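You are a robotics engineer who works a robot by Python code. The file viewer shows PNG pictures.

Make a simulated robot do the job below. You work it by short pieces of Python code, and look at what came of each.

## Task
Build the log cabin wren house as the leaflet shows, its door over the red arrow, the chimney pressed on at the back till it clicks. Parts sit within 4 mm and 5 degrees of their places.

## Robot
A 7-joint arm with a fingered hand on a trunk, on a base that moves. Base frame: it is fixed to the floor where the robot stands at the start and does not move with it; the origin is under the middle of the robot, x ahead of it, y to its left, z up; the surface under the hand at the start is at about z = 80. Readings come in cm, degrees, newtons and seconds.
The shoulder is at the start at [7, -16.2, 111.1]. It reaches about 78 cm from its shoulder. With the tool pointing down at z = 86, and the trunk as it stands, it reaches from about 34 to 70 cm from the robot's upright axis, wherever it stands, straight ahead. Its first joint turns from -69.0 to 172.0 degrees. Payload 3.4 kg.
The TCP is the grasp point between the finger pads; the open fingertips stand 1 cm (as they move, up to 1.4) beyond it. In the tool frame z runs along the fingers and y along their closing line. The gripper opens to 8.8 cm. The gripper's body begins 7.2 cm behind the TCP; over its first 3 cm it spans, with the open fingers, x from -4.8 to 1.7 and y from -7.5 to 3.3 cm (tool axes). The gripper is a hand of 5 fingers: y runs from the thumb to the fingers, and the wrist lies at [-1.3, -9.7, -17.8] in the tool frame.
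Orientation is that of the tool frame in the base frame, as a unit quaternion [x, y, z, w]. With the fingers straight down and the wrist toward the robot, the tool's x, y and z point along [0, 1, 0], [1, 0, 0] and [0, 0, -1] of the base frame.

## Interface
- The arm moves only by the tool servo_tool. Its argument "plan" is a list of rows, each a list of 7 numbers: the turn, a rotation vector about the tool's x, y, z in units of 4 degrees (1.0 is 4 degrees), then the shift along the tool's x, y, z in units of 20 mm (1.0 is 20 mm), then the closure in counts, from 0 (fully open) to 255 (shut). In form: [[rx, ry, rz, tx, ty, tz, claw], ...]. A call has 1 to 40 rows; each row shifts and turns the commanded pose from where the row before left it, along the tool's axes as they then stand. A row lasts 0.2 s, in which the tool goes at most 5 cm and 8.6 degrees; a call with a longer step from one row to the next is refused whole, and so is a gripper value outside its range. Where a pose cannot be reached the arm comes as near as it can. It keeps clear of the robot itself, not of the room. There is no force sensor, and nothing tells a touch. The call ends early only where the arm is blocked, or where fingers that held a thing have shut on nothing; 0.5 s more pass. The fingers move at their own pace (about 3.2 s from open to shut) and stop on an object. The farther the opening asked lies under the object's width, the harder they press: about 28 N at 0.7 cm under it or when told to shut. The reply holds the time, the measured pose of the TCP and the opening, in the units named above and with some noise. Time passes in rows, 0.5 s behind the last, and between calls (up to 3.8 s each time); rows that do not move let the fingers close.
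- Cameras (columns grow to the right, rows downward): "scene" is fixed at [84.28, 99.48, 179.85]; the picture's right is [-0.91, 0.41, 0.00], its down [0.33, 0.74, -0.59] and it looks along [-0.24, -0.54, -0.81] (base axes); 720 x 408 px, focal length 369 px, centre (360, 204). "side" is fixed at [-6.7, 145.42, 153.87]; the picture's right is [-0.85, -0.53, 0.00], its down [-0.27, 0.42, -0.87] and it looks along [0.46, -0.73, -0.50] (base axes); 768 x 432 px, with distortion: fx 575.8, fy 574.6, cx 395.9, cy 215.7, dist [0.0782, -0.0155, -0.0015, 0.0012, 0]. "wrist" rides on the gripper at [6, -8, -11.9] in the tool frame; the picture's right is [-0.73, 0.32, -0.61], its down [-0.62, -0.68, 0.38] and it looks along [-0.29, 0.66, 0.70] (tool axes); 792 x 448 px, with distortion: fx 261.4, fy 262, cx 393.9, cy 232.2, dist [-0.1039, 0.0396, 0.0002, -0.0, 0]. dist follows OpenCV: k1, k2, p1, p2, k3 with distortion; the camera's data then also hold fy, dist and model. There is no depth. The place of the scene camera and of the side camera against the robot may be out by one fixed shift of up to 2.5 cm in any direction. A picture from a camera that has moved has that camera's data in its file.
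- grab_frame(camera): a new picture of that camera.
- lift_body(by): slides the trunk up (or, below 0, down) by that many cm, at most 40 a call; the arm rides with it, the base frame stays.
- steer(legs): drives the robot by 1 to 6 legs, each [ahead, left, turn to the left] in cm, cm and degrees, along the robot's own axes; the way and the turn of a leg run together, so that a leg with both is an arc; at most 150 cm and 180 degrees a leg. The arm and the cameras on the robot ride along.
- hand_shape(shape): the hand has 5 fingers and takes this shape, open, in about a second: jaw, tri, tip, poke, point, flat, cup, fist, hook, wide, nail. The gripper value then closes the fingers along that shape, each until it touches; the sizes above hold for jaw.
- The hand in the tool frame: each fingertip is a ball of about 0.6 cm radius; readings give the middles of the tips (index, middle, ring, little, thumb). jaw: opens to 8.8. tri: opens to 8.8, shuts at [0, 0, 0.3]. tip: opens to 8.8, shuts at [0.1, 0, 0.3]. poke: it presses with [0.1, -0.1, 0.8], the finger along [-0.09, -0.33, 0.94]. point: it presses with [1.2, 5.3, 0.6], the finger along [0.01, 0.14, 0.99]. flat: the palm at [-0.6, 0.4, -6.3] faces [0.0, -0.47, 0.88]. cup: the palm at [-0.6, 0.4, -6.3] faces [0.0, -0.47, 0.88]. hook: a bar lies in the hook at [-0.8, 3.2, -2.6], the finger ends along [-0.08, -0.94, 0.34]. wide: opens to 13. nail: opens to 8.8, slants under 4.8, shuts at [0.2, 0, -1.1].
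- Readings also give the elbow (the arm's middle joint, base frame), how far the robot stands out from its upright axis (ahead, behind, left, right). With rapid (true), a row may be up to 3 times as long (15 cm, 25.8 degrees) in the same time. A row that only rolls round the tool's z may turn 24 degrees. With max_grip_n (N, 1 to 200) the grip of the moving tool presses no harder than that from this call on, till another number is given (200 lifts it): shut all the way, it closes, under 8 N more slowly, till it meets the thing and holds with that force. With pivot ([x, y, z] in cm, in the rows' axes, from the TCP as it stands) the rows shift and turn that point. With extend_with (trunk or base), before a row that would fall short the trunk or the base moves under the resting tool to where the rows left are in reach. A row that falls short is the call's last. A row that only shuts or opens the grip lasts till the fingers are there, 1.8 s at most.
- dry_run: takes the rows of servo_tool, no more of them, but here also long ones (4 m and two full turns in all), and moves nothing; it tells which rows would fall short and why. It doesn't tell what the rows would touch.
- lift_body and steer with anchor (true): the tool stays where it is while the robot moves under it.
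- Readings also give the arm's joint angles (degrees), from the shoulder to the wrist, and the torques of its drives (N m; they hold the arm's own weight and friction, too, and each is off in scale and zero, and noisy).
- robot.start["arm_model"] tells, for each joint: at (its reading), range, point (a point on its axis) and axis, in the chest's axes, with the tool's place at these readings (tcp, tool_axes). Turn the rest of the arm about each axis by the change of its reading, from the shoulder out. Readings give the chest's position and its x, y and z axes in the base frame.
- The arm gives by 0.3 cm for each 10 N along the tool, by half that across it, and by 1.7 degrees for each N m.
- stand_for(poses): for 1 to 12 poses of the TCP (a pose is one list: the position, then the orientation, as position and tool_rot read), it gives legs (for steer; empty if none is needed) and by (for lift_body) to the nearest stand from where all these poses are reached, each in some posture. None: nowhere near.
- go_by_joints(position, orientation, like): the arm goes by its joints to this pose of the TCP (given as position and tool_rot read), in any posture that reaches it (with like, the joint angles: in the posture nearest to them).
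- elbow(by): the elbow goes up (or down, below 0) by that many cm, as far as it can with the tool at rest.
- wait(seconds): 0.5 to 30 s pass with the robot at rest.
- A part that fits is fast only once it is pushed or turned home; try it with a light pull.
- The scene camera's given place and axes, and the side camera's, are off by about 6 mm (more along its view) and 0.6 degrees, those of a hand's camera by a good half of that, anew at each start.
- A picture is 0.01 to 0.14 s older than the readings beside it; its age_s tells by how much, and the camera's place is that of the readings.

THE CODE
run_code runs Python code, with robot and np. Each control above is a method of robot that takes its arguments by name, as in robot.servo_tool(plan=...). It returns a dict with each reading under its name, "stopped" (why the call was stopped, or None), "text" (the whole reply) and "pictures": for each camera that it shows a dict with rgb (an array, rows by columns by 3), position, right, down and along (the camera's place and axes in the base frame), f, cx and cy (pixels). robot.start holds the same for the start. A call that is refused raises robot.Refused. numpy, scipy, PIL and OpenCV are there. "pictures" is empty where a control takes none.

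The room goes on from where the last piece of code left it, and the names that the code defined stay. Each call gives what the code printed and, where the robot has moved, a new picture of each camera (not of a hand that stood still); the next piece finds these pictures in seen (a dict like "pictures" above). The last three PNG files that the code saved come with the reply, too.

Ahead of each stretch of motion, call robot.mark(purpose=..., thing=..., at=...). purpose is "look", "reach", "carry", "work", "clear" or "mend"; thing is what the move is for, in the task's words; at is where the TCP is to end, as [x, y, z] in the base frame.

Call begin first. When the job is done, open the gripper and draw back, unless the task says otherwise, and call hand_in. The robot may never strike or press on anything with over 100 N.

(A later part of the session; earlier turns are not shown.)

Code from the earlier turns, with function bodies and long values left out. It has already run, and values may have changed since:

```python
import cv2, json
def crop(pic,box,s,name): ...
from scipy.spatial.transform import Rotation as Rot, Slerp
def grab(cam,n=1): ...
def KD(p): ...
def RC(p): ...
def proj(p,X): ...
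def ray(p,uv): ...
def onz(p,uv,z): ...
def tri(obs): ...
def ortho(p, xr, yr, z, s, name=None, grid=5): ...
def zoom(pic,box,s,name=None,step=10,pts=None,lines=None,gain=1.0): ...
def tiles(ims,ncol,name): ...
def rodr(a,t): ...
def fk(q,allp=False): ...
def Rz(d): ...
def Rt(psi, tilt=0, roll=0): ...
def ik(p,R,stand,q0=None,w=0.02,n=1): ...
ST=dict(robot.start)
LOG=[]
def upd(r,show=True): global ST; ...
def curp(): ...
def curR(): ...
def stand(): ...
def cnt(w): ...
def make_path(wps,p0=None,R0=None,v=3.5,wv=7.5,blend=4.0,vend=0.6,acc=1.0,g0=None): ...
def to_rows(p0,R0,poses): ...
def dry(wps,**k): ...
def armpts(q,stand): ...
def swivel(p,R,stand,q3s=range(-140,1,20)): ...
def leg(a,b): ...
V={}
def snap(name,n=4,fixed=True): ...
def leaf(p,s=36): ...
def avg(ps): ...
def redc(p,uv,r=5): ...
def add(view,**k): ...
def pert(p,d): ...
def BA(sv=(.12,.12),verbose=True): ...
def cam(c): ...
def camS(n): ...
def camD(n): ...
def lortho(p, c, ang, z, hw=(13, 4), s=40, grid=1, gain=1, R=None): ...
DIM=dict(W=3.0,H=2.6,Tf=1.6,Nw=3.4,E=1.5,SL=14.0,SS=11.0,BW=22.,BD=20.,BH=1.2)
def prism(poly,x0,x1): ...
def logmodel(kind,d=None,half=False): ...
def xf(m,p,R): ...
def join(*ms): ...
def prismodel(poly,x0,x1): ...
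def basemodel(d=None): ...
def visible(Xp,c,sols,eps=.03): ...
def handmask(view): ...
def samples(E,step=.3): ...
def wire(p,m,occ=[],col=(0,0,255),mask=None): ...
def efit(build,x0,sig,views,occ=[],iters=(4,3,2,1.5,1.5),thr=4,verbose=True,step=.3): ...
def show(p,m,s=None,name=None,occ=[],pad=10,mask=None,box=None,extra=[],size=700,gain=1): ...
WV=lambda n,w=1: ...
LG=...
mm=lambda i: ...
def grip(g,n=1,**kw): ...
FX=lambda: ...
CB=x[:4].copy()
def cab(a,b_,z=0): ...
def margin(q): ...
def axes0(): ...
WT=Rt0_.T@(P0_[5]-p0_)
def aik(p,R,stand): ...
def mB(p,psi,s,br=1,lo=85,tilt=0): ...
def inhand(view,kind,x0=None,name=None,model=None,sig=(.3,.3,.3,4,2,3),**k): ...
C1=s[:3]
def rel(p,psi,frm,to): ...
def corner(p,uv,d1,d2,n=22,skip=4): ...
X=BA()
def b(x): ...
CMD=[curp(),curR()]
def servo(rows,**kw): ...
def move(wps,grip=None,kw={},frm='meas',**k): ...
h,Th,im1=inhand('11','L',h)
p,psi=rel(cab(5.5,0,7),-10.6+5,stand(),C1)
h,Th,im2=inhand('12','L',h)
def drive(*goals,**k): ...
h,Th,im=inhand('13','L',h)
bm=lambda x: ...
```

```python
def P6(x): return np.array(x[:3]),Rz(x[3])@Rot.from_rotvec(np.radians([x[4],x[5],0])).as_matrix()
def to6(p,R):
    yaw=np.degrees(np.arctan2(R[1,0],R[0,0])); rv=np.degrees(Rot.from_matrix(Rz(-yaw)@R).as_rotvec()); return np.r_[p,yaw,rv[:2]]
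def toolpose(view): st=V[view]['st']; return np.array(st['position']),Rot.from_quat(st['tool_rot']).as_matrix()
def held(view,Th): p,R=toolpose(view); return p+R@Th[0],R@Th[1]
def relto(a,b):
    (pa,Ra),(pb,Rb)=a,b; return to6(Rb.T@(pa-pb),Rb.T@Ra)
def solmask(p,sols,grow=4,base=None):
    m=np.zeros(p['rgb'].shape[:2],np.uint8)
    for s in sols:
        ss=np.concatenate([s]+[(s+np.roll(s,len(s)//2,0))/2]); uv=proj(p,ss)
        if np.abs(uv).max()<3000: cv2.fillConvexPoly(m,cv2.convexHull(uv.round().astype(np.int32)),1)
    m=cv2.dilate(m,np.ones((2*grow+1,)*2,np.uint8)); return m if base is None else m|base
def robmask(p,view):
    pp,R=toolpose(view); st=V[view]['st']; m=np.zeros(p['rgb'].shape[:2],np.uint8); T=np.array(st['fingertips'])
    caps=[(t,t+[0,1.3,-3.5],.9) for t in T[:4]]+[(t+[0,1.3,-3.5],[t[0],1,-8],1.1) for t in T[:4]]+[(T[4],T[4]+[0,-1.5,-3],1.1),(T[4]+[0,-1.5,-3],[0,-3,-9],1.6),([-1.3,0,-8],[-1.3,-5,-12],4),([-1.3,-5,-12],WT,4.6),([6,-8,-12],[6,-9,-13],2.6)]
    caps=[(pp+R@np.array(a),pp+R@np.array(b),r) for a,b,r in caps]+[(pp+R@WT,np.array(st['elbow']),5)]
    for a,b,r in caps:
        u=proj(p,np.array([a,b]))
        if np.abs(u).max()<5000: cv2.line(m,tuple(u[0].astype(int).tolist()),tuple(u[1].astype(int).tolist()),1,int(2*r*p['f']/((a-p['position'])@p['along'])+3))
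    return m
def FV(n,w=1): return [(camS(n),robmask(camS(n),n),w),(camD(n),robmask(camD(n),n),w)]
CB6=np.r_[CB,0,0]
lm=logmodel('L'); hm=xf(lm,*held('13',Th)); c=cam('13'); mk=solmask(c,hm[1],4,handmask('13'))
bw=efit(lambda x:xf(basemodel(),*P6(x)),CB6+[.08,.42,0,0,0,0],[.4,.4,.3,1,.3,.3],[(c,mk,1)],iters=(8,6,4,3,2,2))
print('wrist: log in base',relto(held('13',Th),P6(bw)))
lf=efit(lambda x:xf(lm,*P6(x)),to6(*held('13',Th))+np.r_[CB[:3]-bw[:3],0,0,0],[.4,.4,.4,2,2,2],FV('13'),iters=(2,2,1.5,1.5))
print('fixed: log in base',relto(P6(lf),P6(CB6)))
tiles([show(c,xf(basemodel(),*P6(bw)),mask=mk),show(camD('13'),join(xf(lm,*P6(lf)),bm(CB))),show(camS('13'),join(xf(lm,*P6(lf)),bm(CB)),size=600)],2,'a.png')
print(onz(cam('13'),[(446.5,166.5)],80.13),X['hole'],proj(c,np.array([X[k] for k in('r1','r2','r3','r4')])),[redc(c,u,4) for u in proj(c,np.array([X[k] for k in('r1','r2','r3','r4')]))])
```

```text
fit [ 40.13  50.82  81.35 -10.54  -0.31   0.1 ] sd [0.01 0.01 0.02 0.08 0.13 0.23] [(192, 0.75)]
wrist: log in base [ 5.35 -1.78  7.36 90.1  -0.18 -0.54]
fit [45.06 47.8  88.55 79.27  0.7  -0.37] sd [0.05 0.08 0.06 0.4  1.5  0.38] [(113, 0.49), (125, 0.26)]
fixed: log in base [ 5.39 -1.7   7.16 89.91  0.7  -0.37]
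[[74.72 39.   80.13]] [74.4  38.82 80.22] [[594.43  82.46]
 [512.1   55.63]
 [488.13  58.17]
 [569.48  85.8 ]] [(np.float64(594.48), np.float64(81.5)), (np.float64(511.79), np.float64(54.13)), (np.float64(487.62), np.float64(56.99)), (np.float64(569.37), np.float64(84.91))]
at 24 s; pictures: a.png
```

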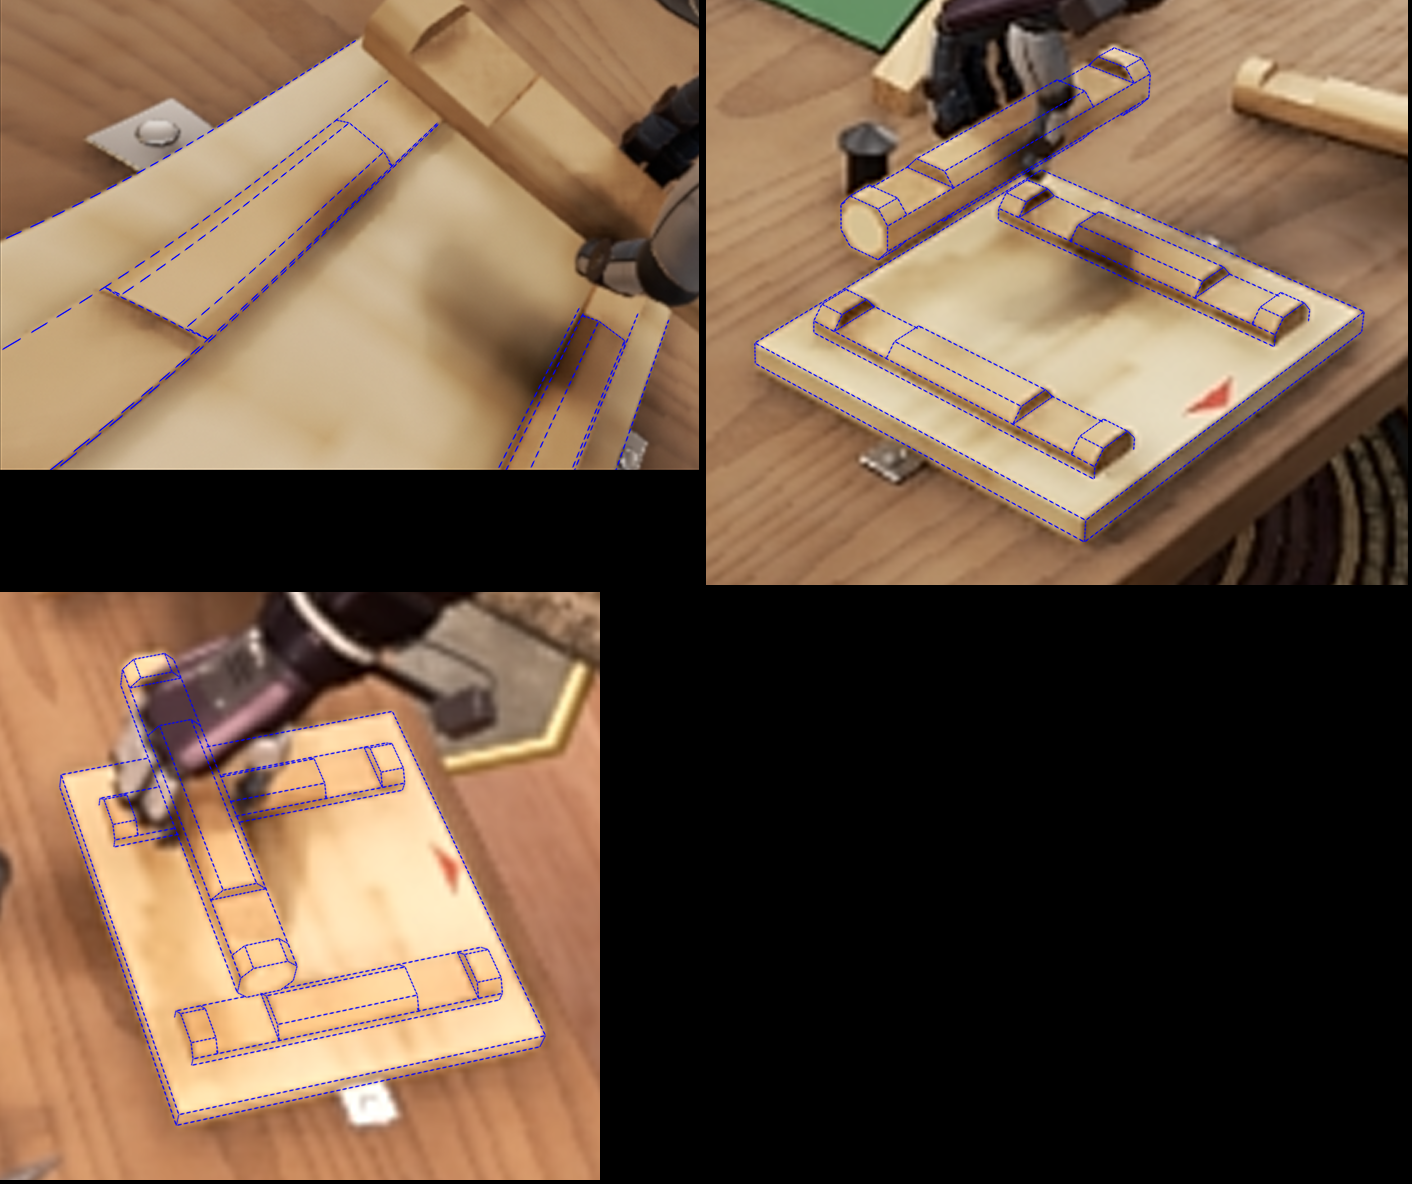

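```python
PLACED=[]  # (model, p, R) in the base plate's frame
def cabin(): return join(basemodel(),*[xf(m,p,R) for m,p,R in PLACED])
VN=[20]
def newview(**k):
    VN[0]+=1; n=str(VN[0]); snap(n,**k); return n
def measure(m0,n=None,img=True,wide=False,hsig=(.3,.3,.2,3,2,3)):
    global h,Th,bw,REL,LV
    n=n or newview(); LV=n
    h,Th,_=inhand(n,None,h,model=m0,sig=hsig,verbose=False)
    hm=xf(m0,*held(n,Th)); c=cam(n); mk=solmask(c,hm[1],4,handmask(n)); cm=cabin()
    bw=efit(lambda x:xf(cm,*P6(x)),np.r_[bw[:4],0,0],[.4,.4,.3,1,.3,.3],[(c,mk,1)],iters=((12,8) if wide else ())+(6,4,3,2,2),verbose=False)
    rw=relto(held(n,Th),P6(bw)); pb,Rb=P6(CB6); cw=xf(cm,pb,Rb)
    rf=efit(lambda x:xf(xf(m0,*P6(x)),pb,Rb),rw,[.4,.4,.4,2,2,2],FV(n),occ=cw[1],iters=(2,1.5,1.5),verbose=False)
    print('view',n,'inhand',h,'\n base(wrist)',bw,'\n rel wrist',rw,'\n rel fixed',rf)
    REL=(rw,rf)
    if img:
        mw=join(xf(cm,*P6(bw)),hm); mf=xf(xf(m0,*P6(rf)),pb,Rb)
        tiles([show(c,mw,mask=handmask(n),box=(120,90,540,448),size=760),show(camD(n),mf,occ=cw[1],size=560,pad=18)],2,'a.png')
    return rw,rf
def toolfor(rel_now,rel_goal,pose=None):
    """tool pose that takes the held part from rel_now to rel_goal (both in the base plate's frame)"""
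    pb,Rb=P6(bw); p,R=pose or (curp(),curR()); (p1,R1),(p2,R2)=P6(rel_now),P6(rel_goal)
    p1,R1,p2,R2=pb+Rb@p1,Rb@R1,pb+Rb@p2,Rb@R2; dR=R2@R1.T
    return p2+dR@(p-p1),dR@R
now=np.array([5.37,-1.75,7.28,90.05,0,-.45])
move([toolfor(now,[5.5,0,4.8,90,0,0]),toolfor(now,[5.5,0,2.75,90,0,0])],v=1.5,acc=.5)
measure(lm);
```

```text
t 25.4 stop None p [45.79, 49.86, 84.16] ypr [-6.    0.54 -0.6 ] w 2.32 q [79.7, 46.4, -113.2, 101.4, -146.4, 47.8, -100.1] base [-3.24, 76.6, -11.3] cz 120.17 elb [18.94, 34.81, 115.11]
   meas-cmd [ 0.03 -0.14  0.1 ] [-0.03  0.11  0.21] 6 rows
view 21 inhand [-0.08 -0.24  0.1  -1.19  0.08  4.58] 
 base(wrist) [ 40.07  50.77  81.36 -10.51  -0.14  -0.07] 
 rel wrist [ 5.57  0.05  2.7  89.93 -0.62  0.38] 
 rel fixed [ 5.5   0.1   2.72 90.82 -0.96 -0.  ]
at 25 s; pictures: scene, wrist, side, a.png
```

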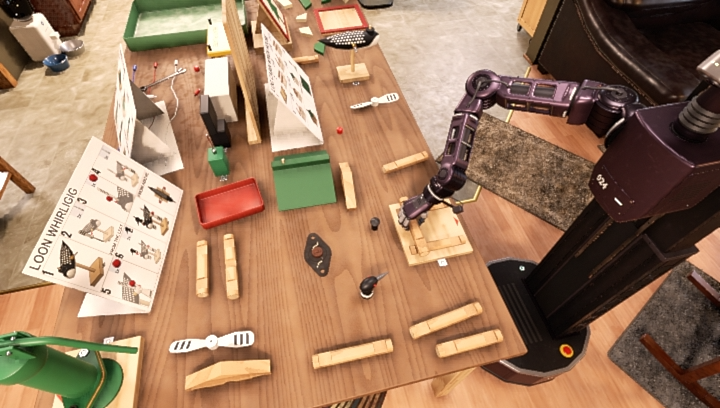

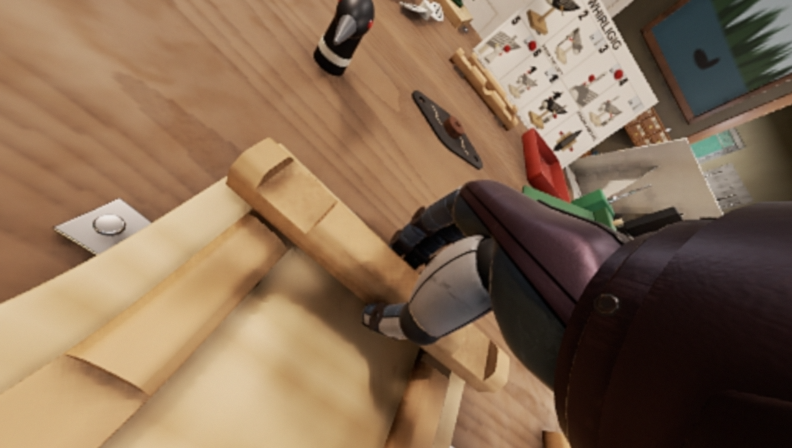

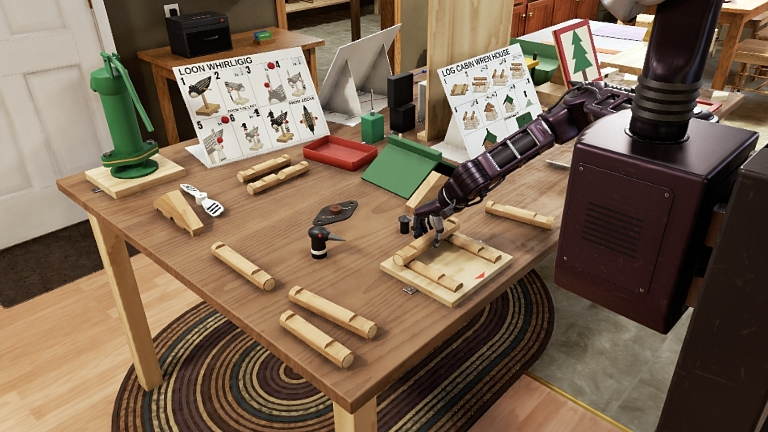

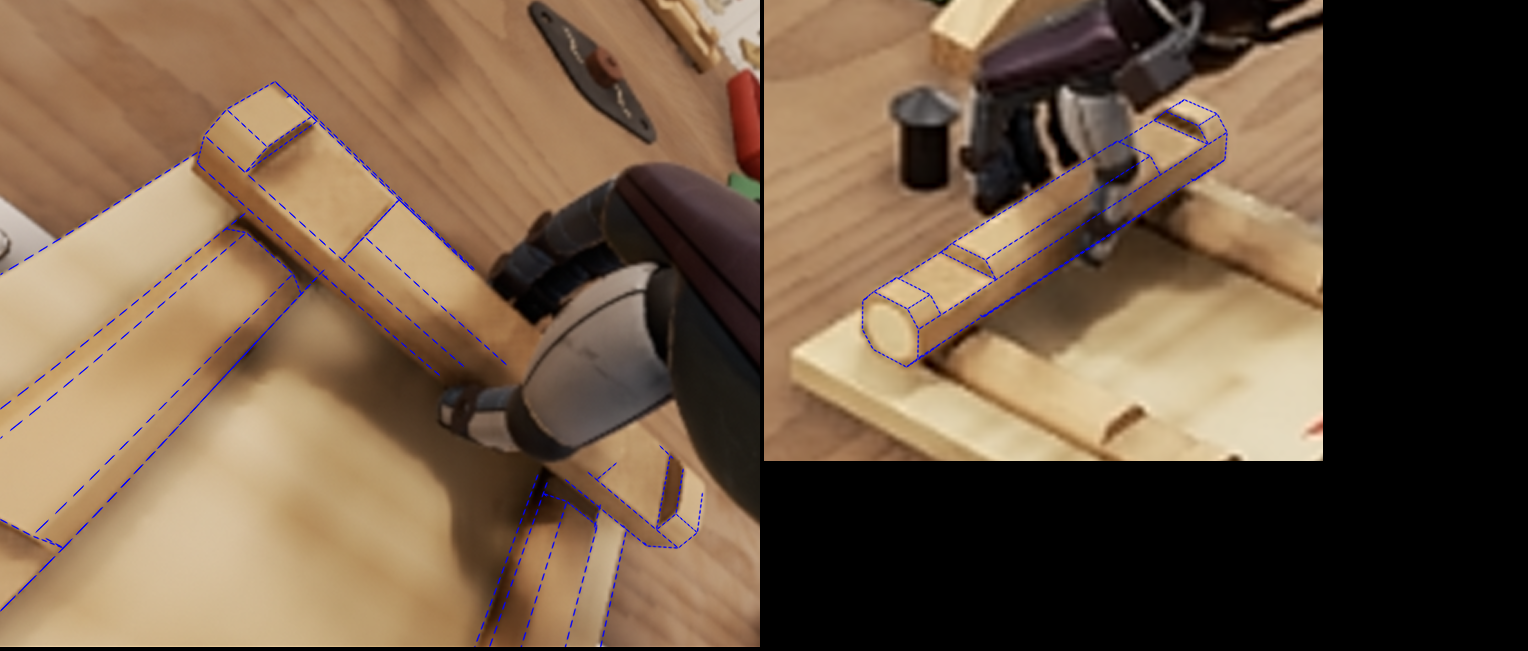

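```python
now=np.array([5.54,.07,2.72,90.2,0,0])
move([toolfor(now,[5.5,0,1.35,90,0,0])],v=.5,vend=.4)
measure(lm); print(ST['fingertips'],ST['joint torques'],LOG[-2]['joint torques'])
```

```text
t 26.4 stop None p [45.79, 49.96, 82.93] ypr [-6.49  0.2  -0.74] w 2.33 q [77.6, 45.7, -112.8, 100.1, -148.9, 47.5, -98.3] base [-3.24, 76.6, -11.3] cz 120.18 elb [19.39, 35.03, 114.12]
   meas-cmd [0.08 0.02 0.24] [-0.22 -0.21 -0.07] 3 rows
view 22 inhand [-0.13 -0.26 -0.21 -0.55  0.96  3.8 ] 
 base(wrist) [ 40.12  50.82  81.47 -10.54  -0.15  -0.09] 
 rel wrist [ 5.48  0.04  1.66 90.25 -0.27 -0.38] 
 rel fixed [ 5.47  0.16  1.6  90.34 -0.25 -0.3 ]
[[0.5, 1.81, 0.31], [-0.94, 1.73, 0.36], [-2.3, 1.61, -0.04], [-3.63, 1.45, -0.92], [-0.06, -2.12, 0.37]] [10.01, 1.13, 3.43, 0.3, -0.36, -0.08, 0.15] [11.4, 0.07, 4.49, 0.71, -0.43, -0.07, 0.16]
at 26 s; pictures: scene, wrist, side, a.png
```

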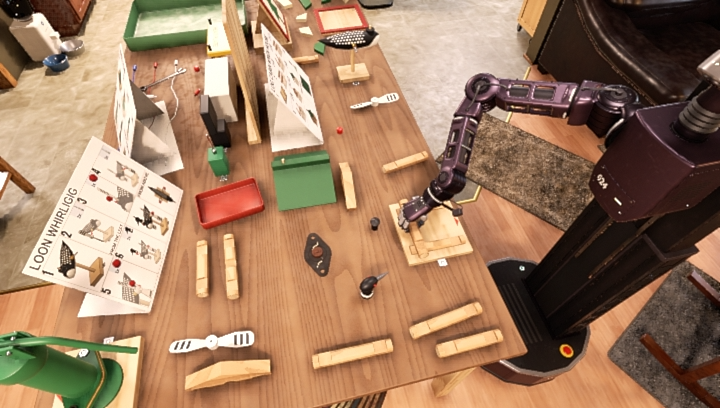

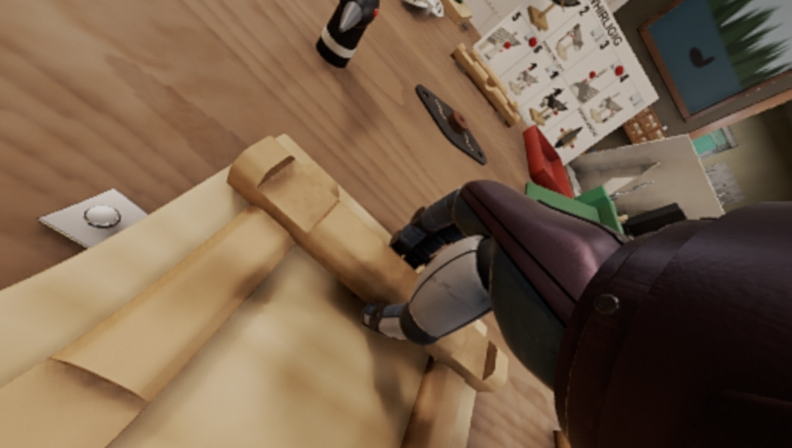

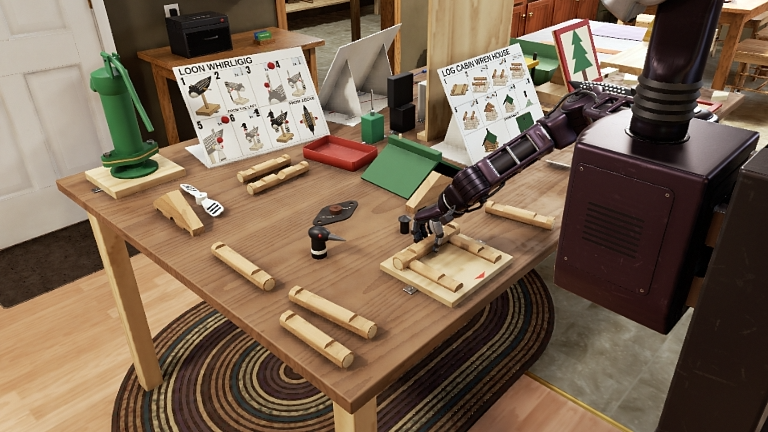

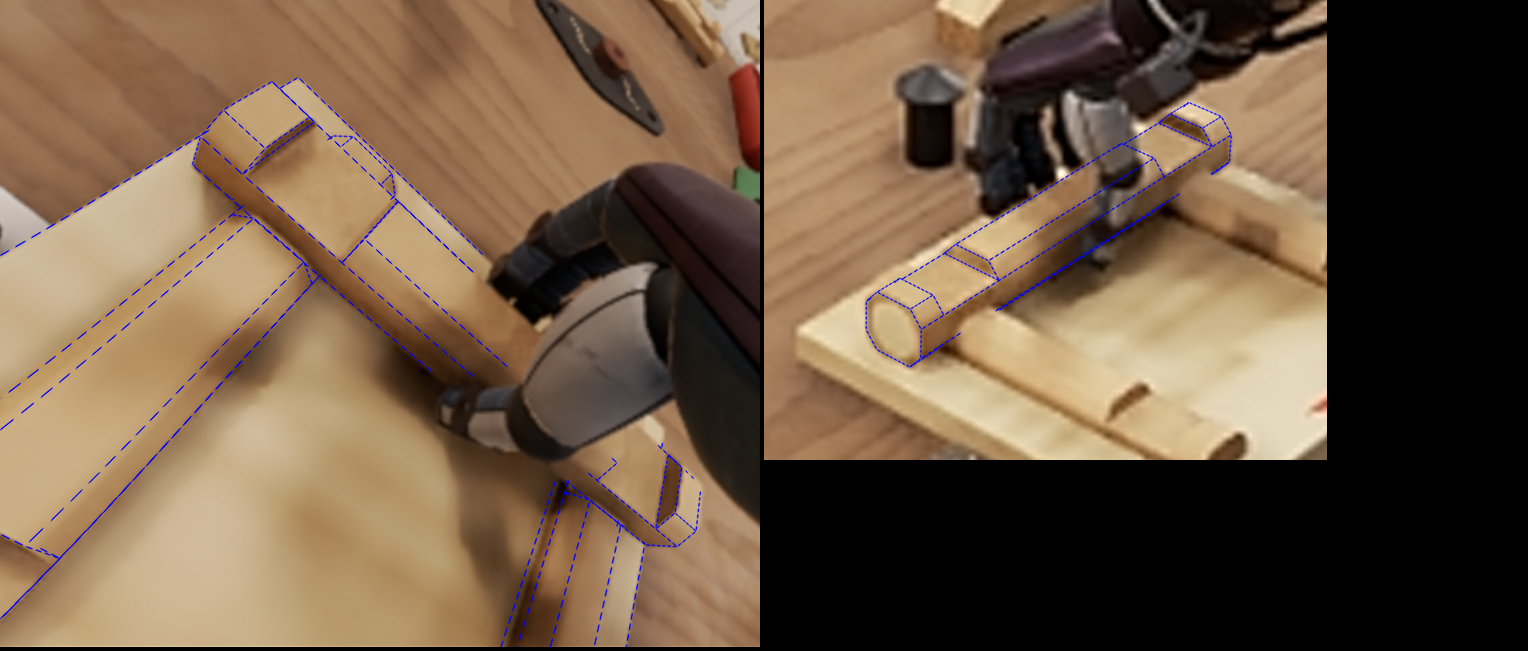

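```python
robot.mark(purpose='clear',thing='long log (step 2, back)',at=(curp()+[0,0,10]).tolist())
grip(cnt(4.4))
move([(curp()+[0,0,5],None),(curp()+[0,2,11],None)],v=2.5)
n=newview()
def check(n,m0,x0,wrist=True,img=True):
    global bw
    pb,Rb=P6(CB6); cm=cabin(); cw=xf(cm,pb,Rb)
    rf=efit(lambda x:xf(xf(m0,*P6(x)),pb,Rb),x0,[.3,.3,.3,2,2,2],FV(n),occ=cw[1],iters=(2,1.5,1.5),verbose=False); print('placed (fixed)',rf); ims=[show(camD(n),xf(xf(m0,*P6(rf)),pb,Rb),occ=cw[1],size=560,pad=18)]; rw=rf
    if wrist:
        bb=lambda x:xf(join(cm,xf(m0,*P6(x[6:]))),*P6(x[:6]))
        x=efit(bb,np.r_[bw[:4],0,0,x0],[.3,.3,.3,1,.3,.3,.3,.3,.3,2,2,2],[WV(n)],iters=(5,4,3,2,2),verbose=False); rw=x[6:]; print('placed (wrist)',rw,'base',x[:6]); ims.append(show(cam(n),bb(x),mask=handmask(n)))
    if img: tiles(ims,2,'a.png')
    return rw,rf
check(n,lm,[5.5,0,1.45,90,0,0])
def lfit(k,views,z=.1,**kw):
    m0=logmodel(LG[k][0]); x=efit(lambda x:xf(m0,x[:3],Rz(x[3])),[LG[k][1],LG[k][2],81.48,LG[k][3]],[.5,.5,z,2],views,**kw); return x
x2=lfit('2',FX(),iters=(2,1.5))
Q,mg,el=aik([x2[0],x2[1]+.3,90],Rt(x2[3]+94),stand()); print(mg[1].round()); i=mg[1].argmax(); qB=Q[1,i]; print(qB,el[i])
for t in np.linspace(0,1,9):
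    q=(1-t)*np.array(ST['joint angles'])+t*qB; p,R=fk(q); s=stand(); Wd=lambda v:Rz(s[2])@v+[s[0],s[1],s[3]]
    print(Wd(p).round(),Wd(p+R@[6,-8,-12]).round(),Wd(p+R@WT).round())
```

```text
t 27.5 stop None p [45.68, 50.0, 82.8] ypr [-6.49  0.2  -0.74] w 4.34 q [77.5, 45.7, -112.8, 100.1, -149.0, 47.4, -98.3] base [-3.23, 76.6, -11.3] cz 120.17 elb [19.39, 35.03, 114.12]
[[0.52, 2.83, 0.41], [-0.85, 2.8, 0.41], [-2.19, 2.76, -0.09], [-3.66, 2.96, -1.12], [-0.02, -2.85, 0.37]]
t 29.2 stop None p [45.86, 51.87, 93.78] ypr [-6.49  0.2  -0.74] w 4.35 q [93.0, 47.9, -111.6, 112.0, -133.8, 57.9, -103.3] base [-3.24, 76.6, -11.3] cz 120.05 elb [19.14, 34.07, 120.47]
   meas-cmd [ 0.11 -0.03  0.08] [-0.22 -0.21 -0.07] 7 rows
placed (fixed) [ 5.49  0.09  1.59 90.28 -0.33 -0.21]
placed (wrist) [ 5.47  0.05  1.59 89.98  0.08  0.29] base [ 40.    50.87  81.39 -10.53   0.18   0.26]
fit [50.9  77.84 81.38 -3.65] sd [0.04 0.04 0.04 0.18] [(208, 0.56), (255, 0.19)]
[-15. -13. -12. -10.  -8.  -6.  -4.  -2.  -0.   2.   4.   7.   9.  11.
  14.  16.  16.  16.  16.  16.  16.  16.  16.  16.  12.   6.  -0.  -7.
 -13. -12.  -5.  -7. -11. -16. -20. -25. -29.]
[ 73.98   2.49 -85.33  50.39 107.99 -63.02 -63.53] [ 29.94  55.16 111.76]
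[45. 52. 94.] [ 38.  59. 106.] [ 35.  52. 112.]
[45. 63. 94.] [ 41.  63. 109.] [ 39.  54. 111.]
[ 47.  71. 100.] [ 47.  63. 113.] [ 42.  56. 111.]
[ 54.  75. 107.] [ 52.  61. 114.] [ 44.  58. 111.]
[ 62.  73. 110.] [ 56.  59. 112.] [ 47.  60. 111.]
[ 67.  68. 106.] [ 56.  57. 107.] [ 48.  62. 110.]
[67. 67. 98.] [ 53.  60. 102.] [ 50.  64. 110.]
[60. 70. 91.] [ 49.  65. 100.] [ 51.  66. 109.]
[51. 78. 90.] [ 45.  70. 102.] [ 52.  68. 108.]
at 29 s; pictures: scene, wrist, side, a.png
```

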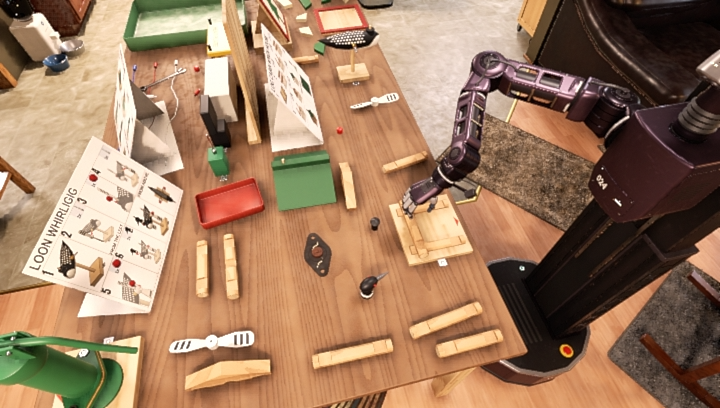

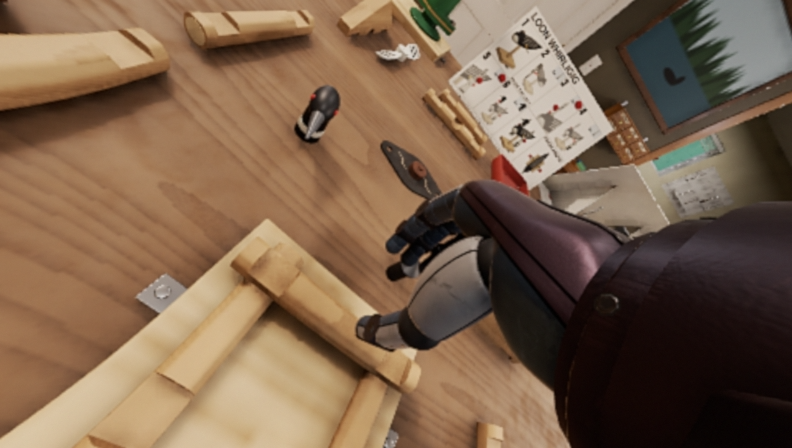

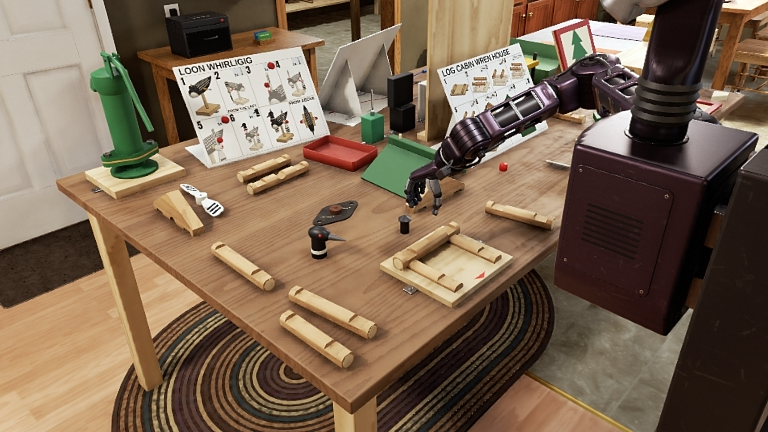

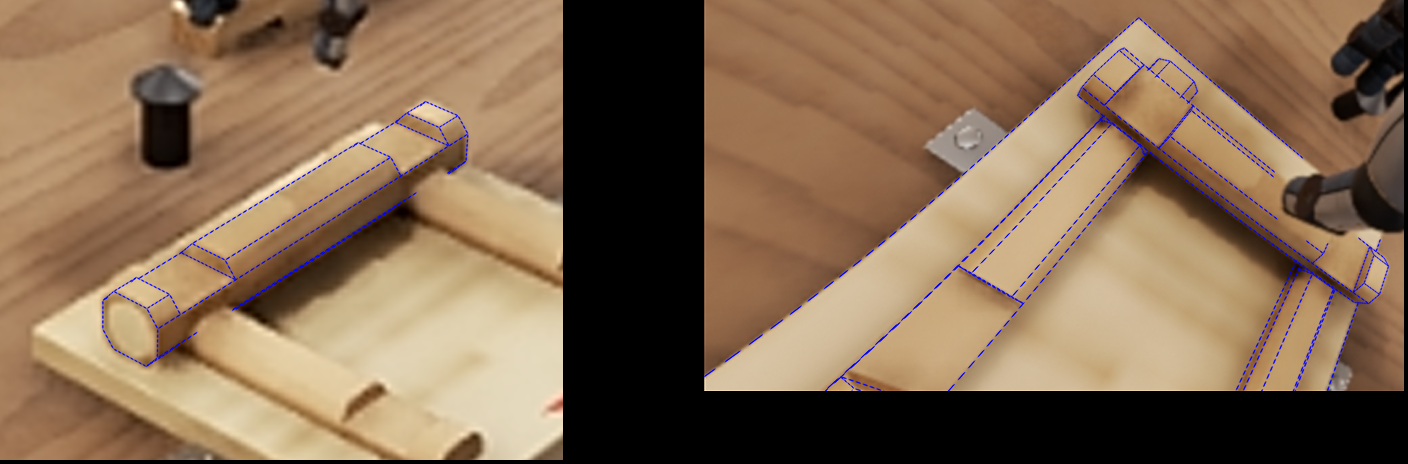

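```python
import inspect
DIM.update(Q=.8,H=2.8)
def logmodel(kind,d=None,half=False):
    d=d or DIM; w,h,t,nw=d['W']/2,d['H']/2,d['Tf']/2,d['Nw']/2; s=(d['SL'] if kind in('L','door') else d['SS'])/2; l=s+nw+d['E']; q=d['Q']
    octa=[(-w,-q),(-w,q),(-t,h),(t,h),(w,q),(w,-q),(t,-h),(-t,-h)]; core=[(-w,-q),(-w,q),(w,q),(w,-q)]
    if half: octa=[(-w,0),(-w,q),(-t,h),(t,h),(w,q),(w,0)]; core=[(-w,0),(-w,q),(w,q),(w,0)]
    segs=[(-l,-s-nw),(-s+nw,s-nw),(s+nw,l)]
    sol=[prism(octa,a,b) for a,b in segs]+[prism(core,-l,l)]
    E=[]
    for y,z in core: E.append([(-l,y,z),(l,y,z)])
    for sg in ((1,) if half else (1,-1)):
        for a,b in segs:
            for y in(-t,t): E.append([(a,y,sg*h),(b,y,sg*h)])
            for x in(a,b):
                pl=[(-w,sg*q),(-t,sg*h),(t,sg*h),(w,sg*q)]
                for i in range(3): E.append([(x,*pl[i]),(x,*pl[i+1])])
                if abs(x)<l-1e-6: E.append([(x,-w,sg*q),(x,w,sg*q)])
    for x in(-l,l):
        for y in(-w,w): E.append([(x,y,0 if half else -q),(x,y,q)])
    return np.array(E,float),sol
dk=['W','H','Tf','Nw','E','Q']
def b(x):
    d=dict(DIM); d.update(zip(dk,x[:6])); return xf(logmodel('L',d),*P6(x[6:]))
for v,x0 in(('3',[45.25,-16.4,81.45,79,0,0]),('8',[50.2,-12.95,81.45,79,0,0])):
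    x=efit(b,[2.8,2.8,1.6,3.35,1.33,.8]+x0,[.1,.05,.1,.1,.1,.1]+[.3,.3,.2,1,.5,.5],[WV(v)],iters=(5,3,2,2,1.5),step=.2)
robot.mark(purpose='reach',thing='long log (step 2)',at=[50.9,78.1,81.3])
def joints(p,R,like):
    r=upd(robot.go_by_joints(position=[float(a) for a in p],orientation=Rot.from_matrix(R).as_quat().tolist(),like=[float(a) for a in like])); CMD[:]=[curp(),curR()]; return r
try:
    r=joints([50.9,78.1,92],Rt(89),Q[1,21]); print(r['text'][-300:])
except robot.Refused as e: print('refused',e)
```

```text
fit [  2.98   2.88   1.8    3.31   1.36   0.7   45.34 -16.45  81.25  79.13
   0.15  -0.08] sd [0.03 0.04 0.04 0.03 0.02 0.02 0.03 0.01 0.05 0.16 0.4  0.26] [(255, 0.28)]
fit [  2.99   2.89   1.7    3.31   1.36   0.71  50.36 -13.02  81.36  79.1
   0.28  -0.06] sd [0.03 0.04 0.04 0.03 0.02 0.01 0.04 0.01 0.05 0.17 0.39 0.27] [(239, 0.26)]
t 34.9 stop None p [50.97, 78.18, 92.05] ypr [89.2   0.    0.11] w 4.35 q [85.0, 3.9, -105.3, 56.6, 128.5, -52.6, -63.3] base [-3.23, 76.6, -11.3] cz 120.24 elb [31.32, 53.8, 116.7]
, 0.24, 0.33, 0.14]
elbow: [31.32, 53.8, 116.7]
trunk travel left (down, up): [-68.9, 25.1]
robot x, y, heading: [-3.23, 76.6, -11.3]
stands out: [60.8, 26.1, 26.1, 26.1]
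chest position: [-2.63, 76.38, 120.24]
chest axes: [[0.9811, -0.1934, -0.0012], [0.1934, 0.9811, 0.0007], [0.0011, -0.0009, 1.0]]
at 35 s; pictures: scene, wrist, side
```

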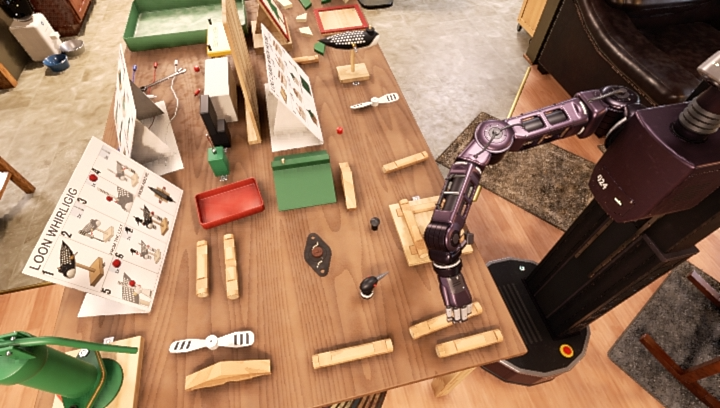

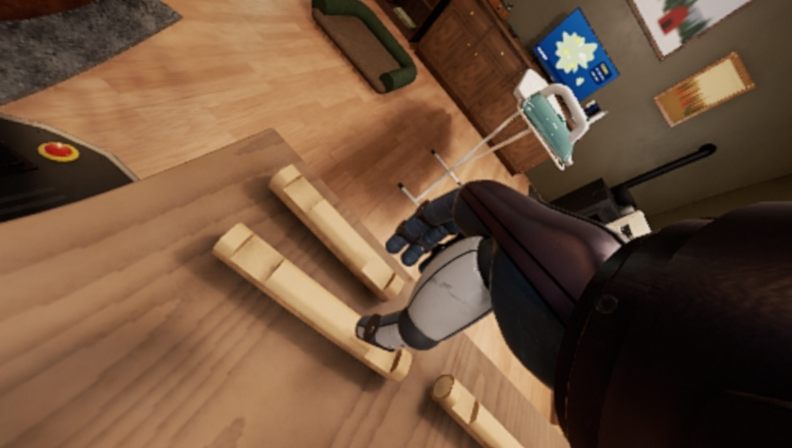

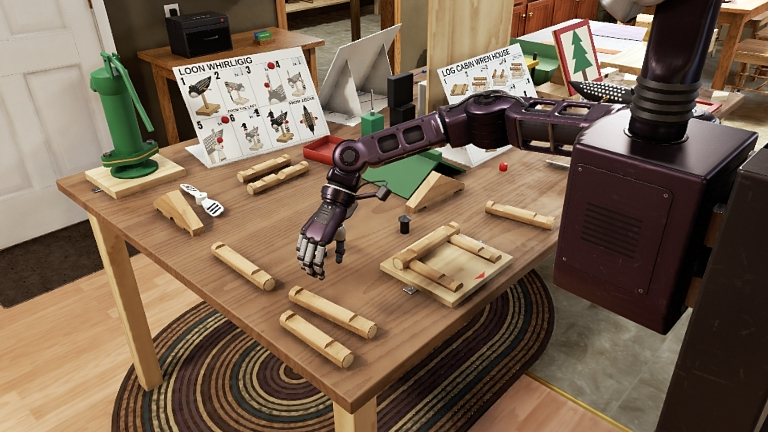

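```python
DIM.update(H=3.0,Q=.75,W=3.0,Wq=2.86,e=.55,Tf=1.7,Nw=3.32,E=1.35,BH=1.5)
def logmodel(kind,d=None,half=False):
    d=d or DIM; w,h,t,nw=d['W']/2,d['H']/2,d['Tf']/2,d['Nw']/2; s=(d['SL'] if kind in('L','door') else d['SS'])/2; l=s+nw+d['E']; q=d['Q']; wq=d['Wq']/2; e=0 if half else d['e']
    core=[(-w,-e),(-wq,q),(wq,q),(w,-e)]; octa=core+[(-t,h),(t,h)]
    if not half: core=core+[(wq,-q),(-wq,-q)]; octa=core+[(-t,h),(t,h),(t,-h),(-t,-h)]
    segs=[(-l,-s-nw),(-s+nw,s-nw),(s+nw,l)]
    if kind=='door': segs=[segs[0],(-s+nw,-1.5),(1.5,s-nw),segs[2]]
    sol=[prism(octa,a,b) for a,b in segs]+[prism(core,-l,l)]
    E=[]
    for y,z in core[:4]: E.append([(-l,y,z),(l,y,z)])
    for sg in ((1,) if half else (1,-1)):
        for a,b in segs:
            for y in(-t,t): E.append([(a,y,sg*h),(b,y,sg*h)])
            for x in(a,b):
                if abs(x)<2: continue
                pl=[(-wq,sg*q),(-t,sg*h),(t,sg*h),(wq,sg*q)]
                for i in range(3): E.append([(x,*pl[i]),(x,*pl[i+1])])
                if abs(x)<l-1e-6: E.append([(x,-wq,sg*q),(x,wq,sg*q)])
    for x in(-l,l):
        for y in(-1,1): E.append([(x,y*w,-e),(x,y*wq,q)])
    return np.array(E,float),sol
dk=['Wq','e','Tf','Nw','E','Q']
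for v,x0 in(('3',[45.3,-16.4,81.3,79,0,0]),('8',[50.3,-12.95,81.3,79,0,0])):
    x=efit(b,[2.8,.55,1.65,3.35,1.33,.78]+x0,[.1,.1,.1,.1,.1,.05]+[.3,.3,.2,1,.5,.5],[WV(v)],iters=(5,3,2,2,1.5),step=.2)
n=newview(); lm=logmodel('L'); sm=logmodel('S')
def lfit(k,views,z=.1,z0=81.33,**kw):
    m0=logmodel(LG[k][0]); x=efit(lambda x:xf(m0,x[:3],Rz(x[3])),[LG[k][1],LG[k][2],z0,LG[k][3]],[.5,.5,z,2],views,**kw); return x
lfit('2',FX(),z=.3,iters=(2,1.5)); lfit('1',FX(),z=.3,iters=(2,1.5))
x2=lfit('2',[WV(n)],z=.2,iters=(8,6,4,3,2,1.5)); x1=lfit('1',[WV(n)],z=.2,iters=(8,6,4,3,2,1.5))
show(cam(n),join(xf(lm,x2[:3],Rz(x2[3])),xf(sm,x1[:3],Rz(x1[3]))),name='a.png',mask=handmask(n));
```

```text
fit [  2.97   0.68   1.76   3.31   1.38   0.73  45.36 -16.46  81.19  79.
   0.07   0.04] sd [0.03 0.04 0.04 0.03 0.02 0.02 0.03 0.01 0.05 0.16 0.42 0.26] [(248, 0.26)]
fit [  2.97   0.69   1.67   3.32   1.36   0.74  50.37 -13.02  81.31  79.06
  -0.09   0.01] sd [0.03 0.03 0.04 0.03 0.02 0.02 0.04 0.01 0.04 0.16 0.43 0.26] [(240, 0.25)]
fit [50.92 77.78 81.25 -3.75] sd [0.04 0.04 0.04 0.18] [(241, 0.54), (263, 0.25)]
fit [ 48.69  85.36  81.34 -10.09] sd [0.03 0.03 0.04 0.2 ] [(208, 0.51), (232, 0.25)]
fit [51.2  78.49 81.18 -3.56] sd [0.01 0.01 0.03 0.08] [(206, 0.28)]
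fit [49.01 86.   81.18 -9.9 ] sd [0.01 0.03 0.04 0.14] [(229, 0.52)]
at 35 s; pictures: a.png
```

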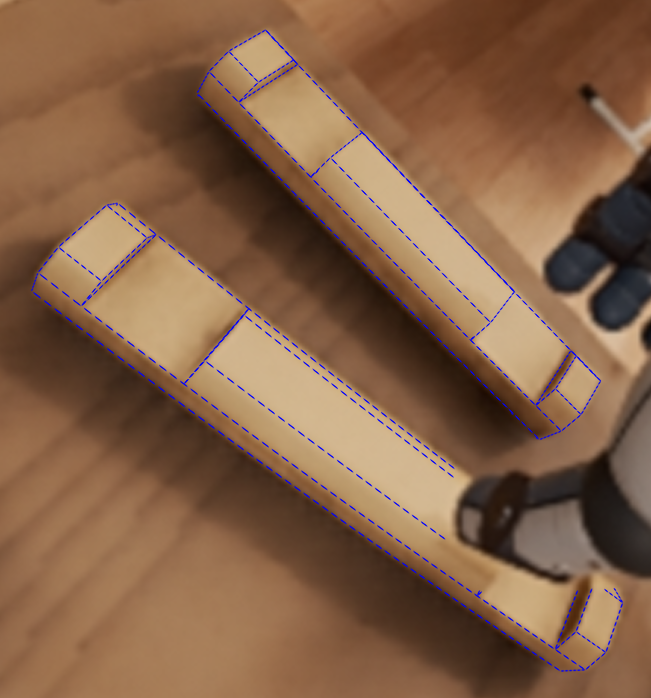

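```python
DIM.update(Wq=2.96,e=.7); lm=logmodel('L'); sm=logmodel('S')
x=efit(lambda x:xf(basemodel({**DIM,'BH':x[4]}),x[:3],Rz(x[3])),np.r_[CB,1.5],[.3,.3,.2,1,.2],FX(),iters=(2,1.5,1.5)); CB=x[:4].copy(); CB6=np.r_[CB,0,0]
PLACED[:]=[(lm,np.array([5.48,.07,1.5]),Rz(90.1))]
def pick(p,psi,m0,force=8,lift=2.5,h0=(-.1,-.2,-.1,0,0,4),v=2.):
    global h,Th
    p=np.array(p,float); dz=curp()[2]-p[2]
    move([(p+[0,0,min(4.5,dz*.6)],Rt(psi)),(p,Rt(psi))],v=v)
    grip(255,max_grip_n=force)
    n=newview(fixed=False); h,Th,im=inhand(n,None,list(h0),model=m0,name='a.png')
pick([51.15,78.45,81.05],89.9,lm)
```

```text
fit [ 40.11  50.46  81.38 -10.69   1.35] sd [0.02 0.03 0.03 0.12 0.04] [(693, 0.26), (633, 0.25)]
t 36.8 stop None p [50.94, 78.57, 80.95] ypr [89.66  0.    0.  ] w 4.34 q [69.0, -5.6, -100.6, 31.9, 125.3, -54.8, -80.2] base [-3.24, 76.6, -11.3] cz 120.24 elb [29.56, 59.45, 108.8]
   meas-cmd [-0.21  0.12 -0.1 ] [-0.    0.   -0.24] 8 rows
t 38.3 stop None p [50.93, 78.55, 80.95] ypr [89.66  0.    0.  ] w 2.26 q [69.1, -5.6, -100.7, 32.2, 125.3, -54.7, -80.0] base [-3.23, 76.6, -11.3] cz 120.24 elb [29.42, 59.44, 109.15]
[[0.48, 1.83, 0.39], [-0.84, 1.73, 0.3], [-2.3, 1.63, -0.05], [-3.66, 1.44, -0.97], [0.03, -2.11, 0.34]]
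fit [-0.14 -0.08 -0.41 -1.36 -0.1   5.62] sd [0.01 0.01 0.01 0.36 0.1  0.08] [(249, 0.25)]
at 38 s; pictures: scene, wrist, side, a.png
```

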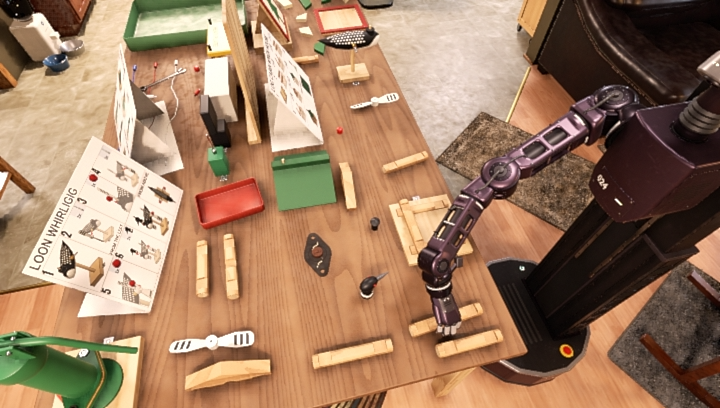

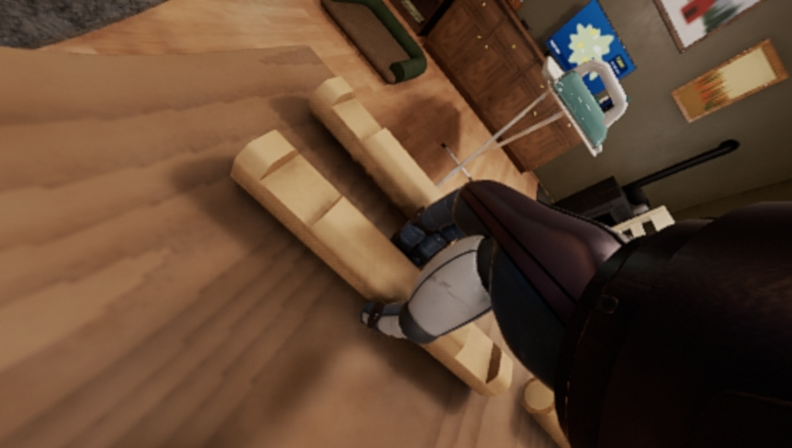

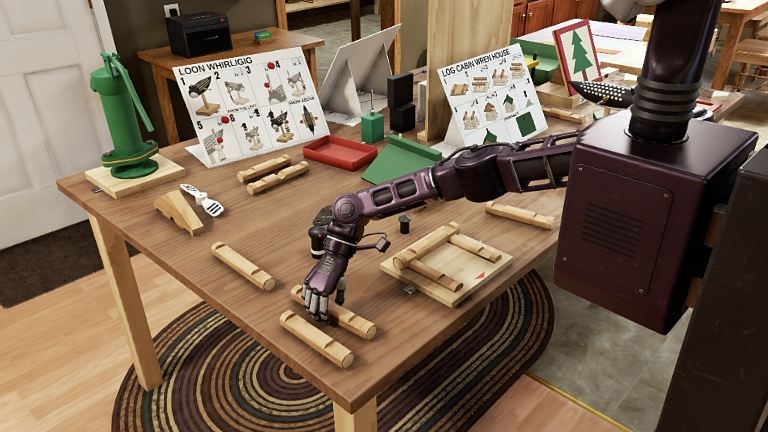

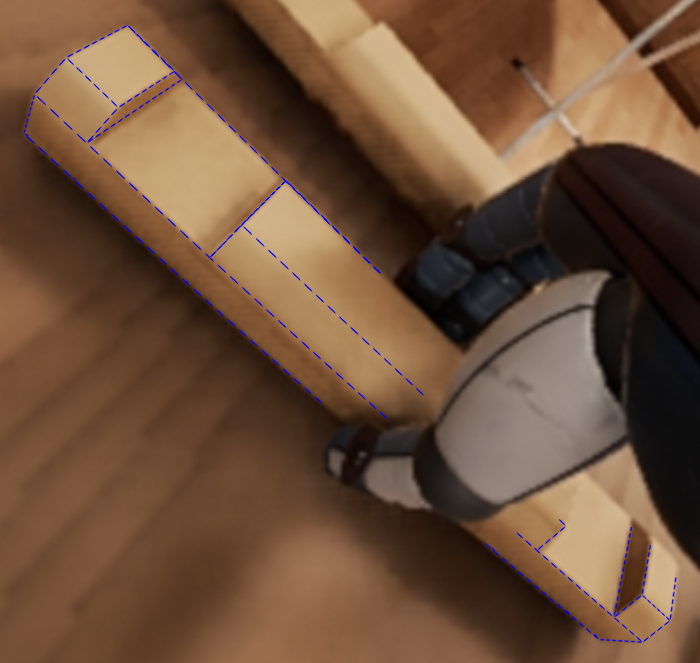

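```python
def toolat(goal):
    pb,Rb=P6(np.r_[bw[:4],0,0]); p2,R2=P6(goal); p2,R2=pb+Rb@p2,Rb@R2
    R=R2@Th[1].T; return p2-R@Th[0],R
def safe(wps,**k):
    rows=to_rows(*make_path(wps,**{a:b for a,b in k.items() if a not in('grip','kw')})); t=robot.dry_run(plan=rows[:40])['text']
    if not t.startswith('every row is in reach'): print(t); raise RuntimeError('not in reach')
    return move(wps,**k)
pe,Re=toolat([-5.5,0,3.3,90,0,0])
robot.mark(purpose='carry',thing='long log (step 2, front)',at=toolat([-5.5,0,1.5,90,0,0])[0].tolist())
safe([(curp()+[0,0,8],None),(pe+[0,0,4.5],Re),(pe,Re)],v=2.6,wv=7.5,acc=.6,blend=3)
measure(lm);
```

```text
t 43.2 stop None p [34.97, 51.81, 84.57] ypr [-4.78  1.29 -0.22] w 0.97 q [69.6, 59.1, -107.1, 125.7, 21.2, -60.5, 84.3] base [-3.24, 76.6, -11.3] cz 120.26 elb [12.49, 31.52, 113.06]
   meas-cmd [-0.15  0.01  0.11] [-0.39 -0.03 -0.1 ] 22 rows
view 26 inhand [ 0.12 -0.14 -0.73 -3.06 -0.77  7.72] 
 base(wrist) [ 40.15  50.86  81.42 -10.65   0.06  -0.18] 
 rel wrist [-5.39  0.09  3.9  88.14 -1.68  1.01] 
 rel fixed [-5.25  0.14  3.91 86.82 -1.66  1.78]
at 43 s; pictures: scene, wrist, side, a.png
```

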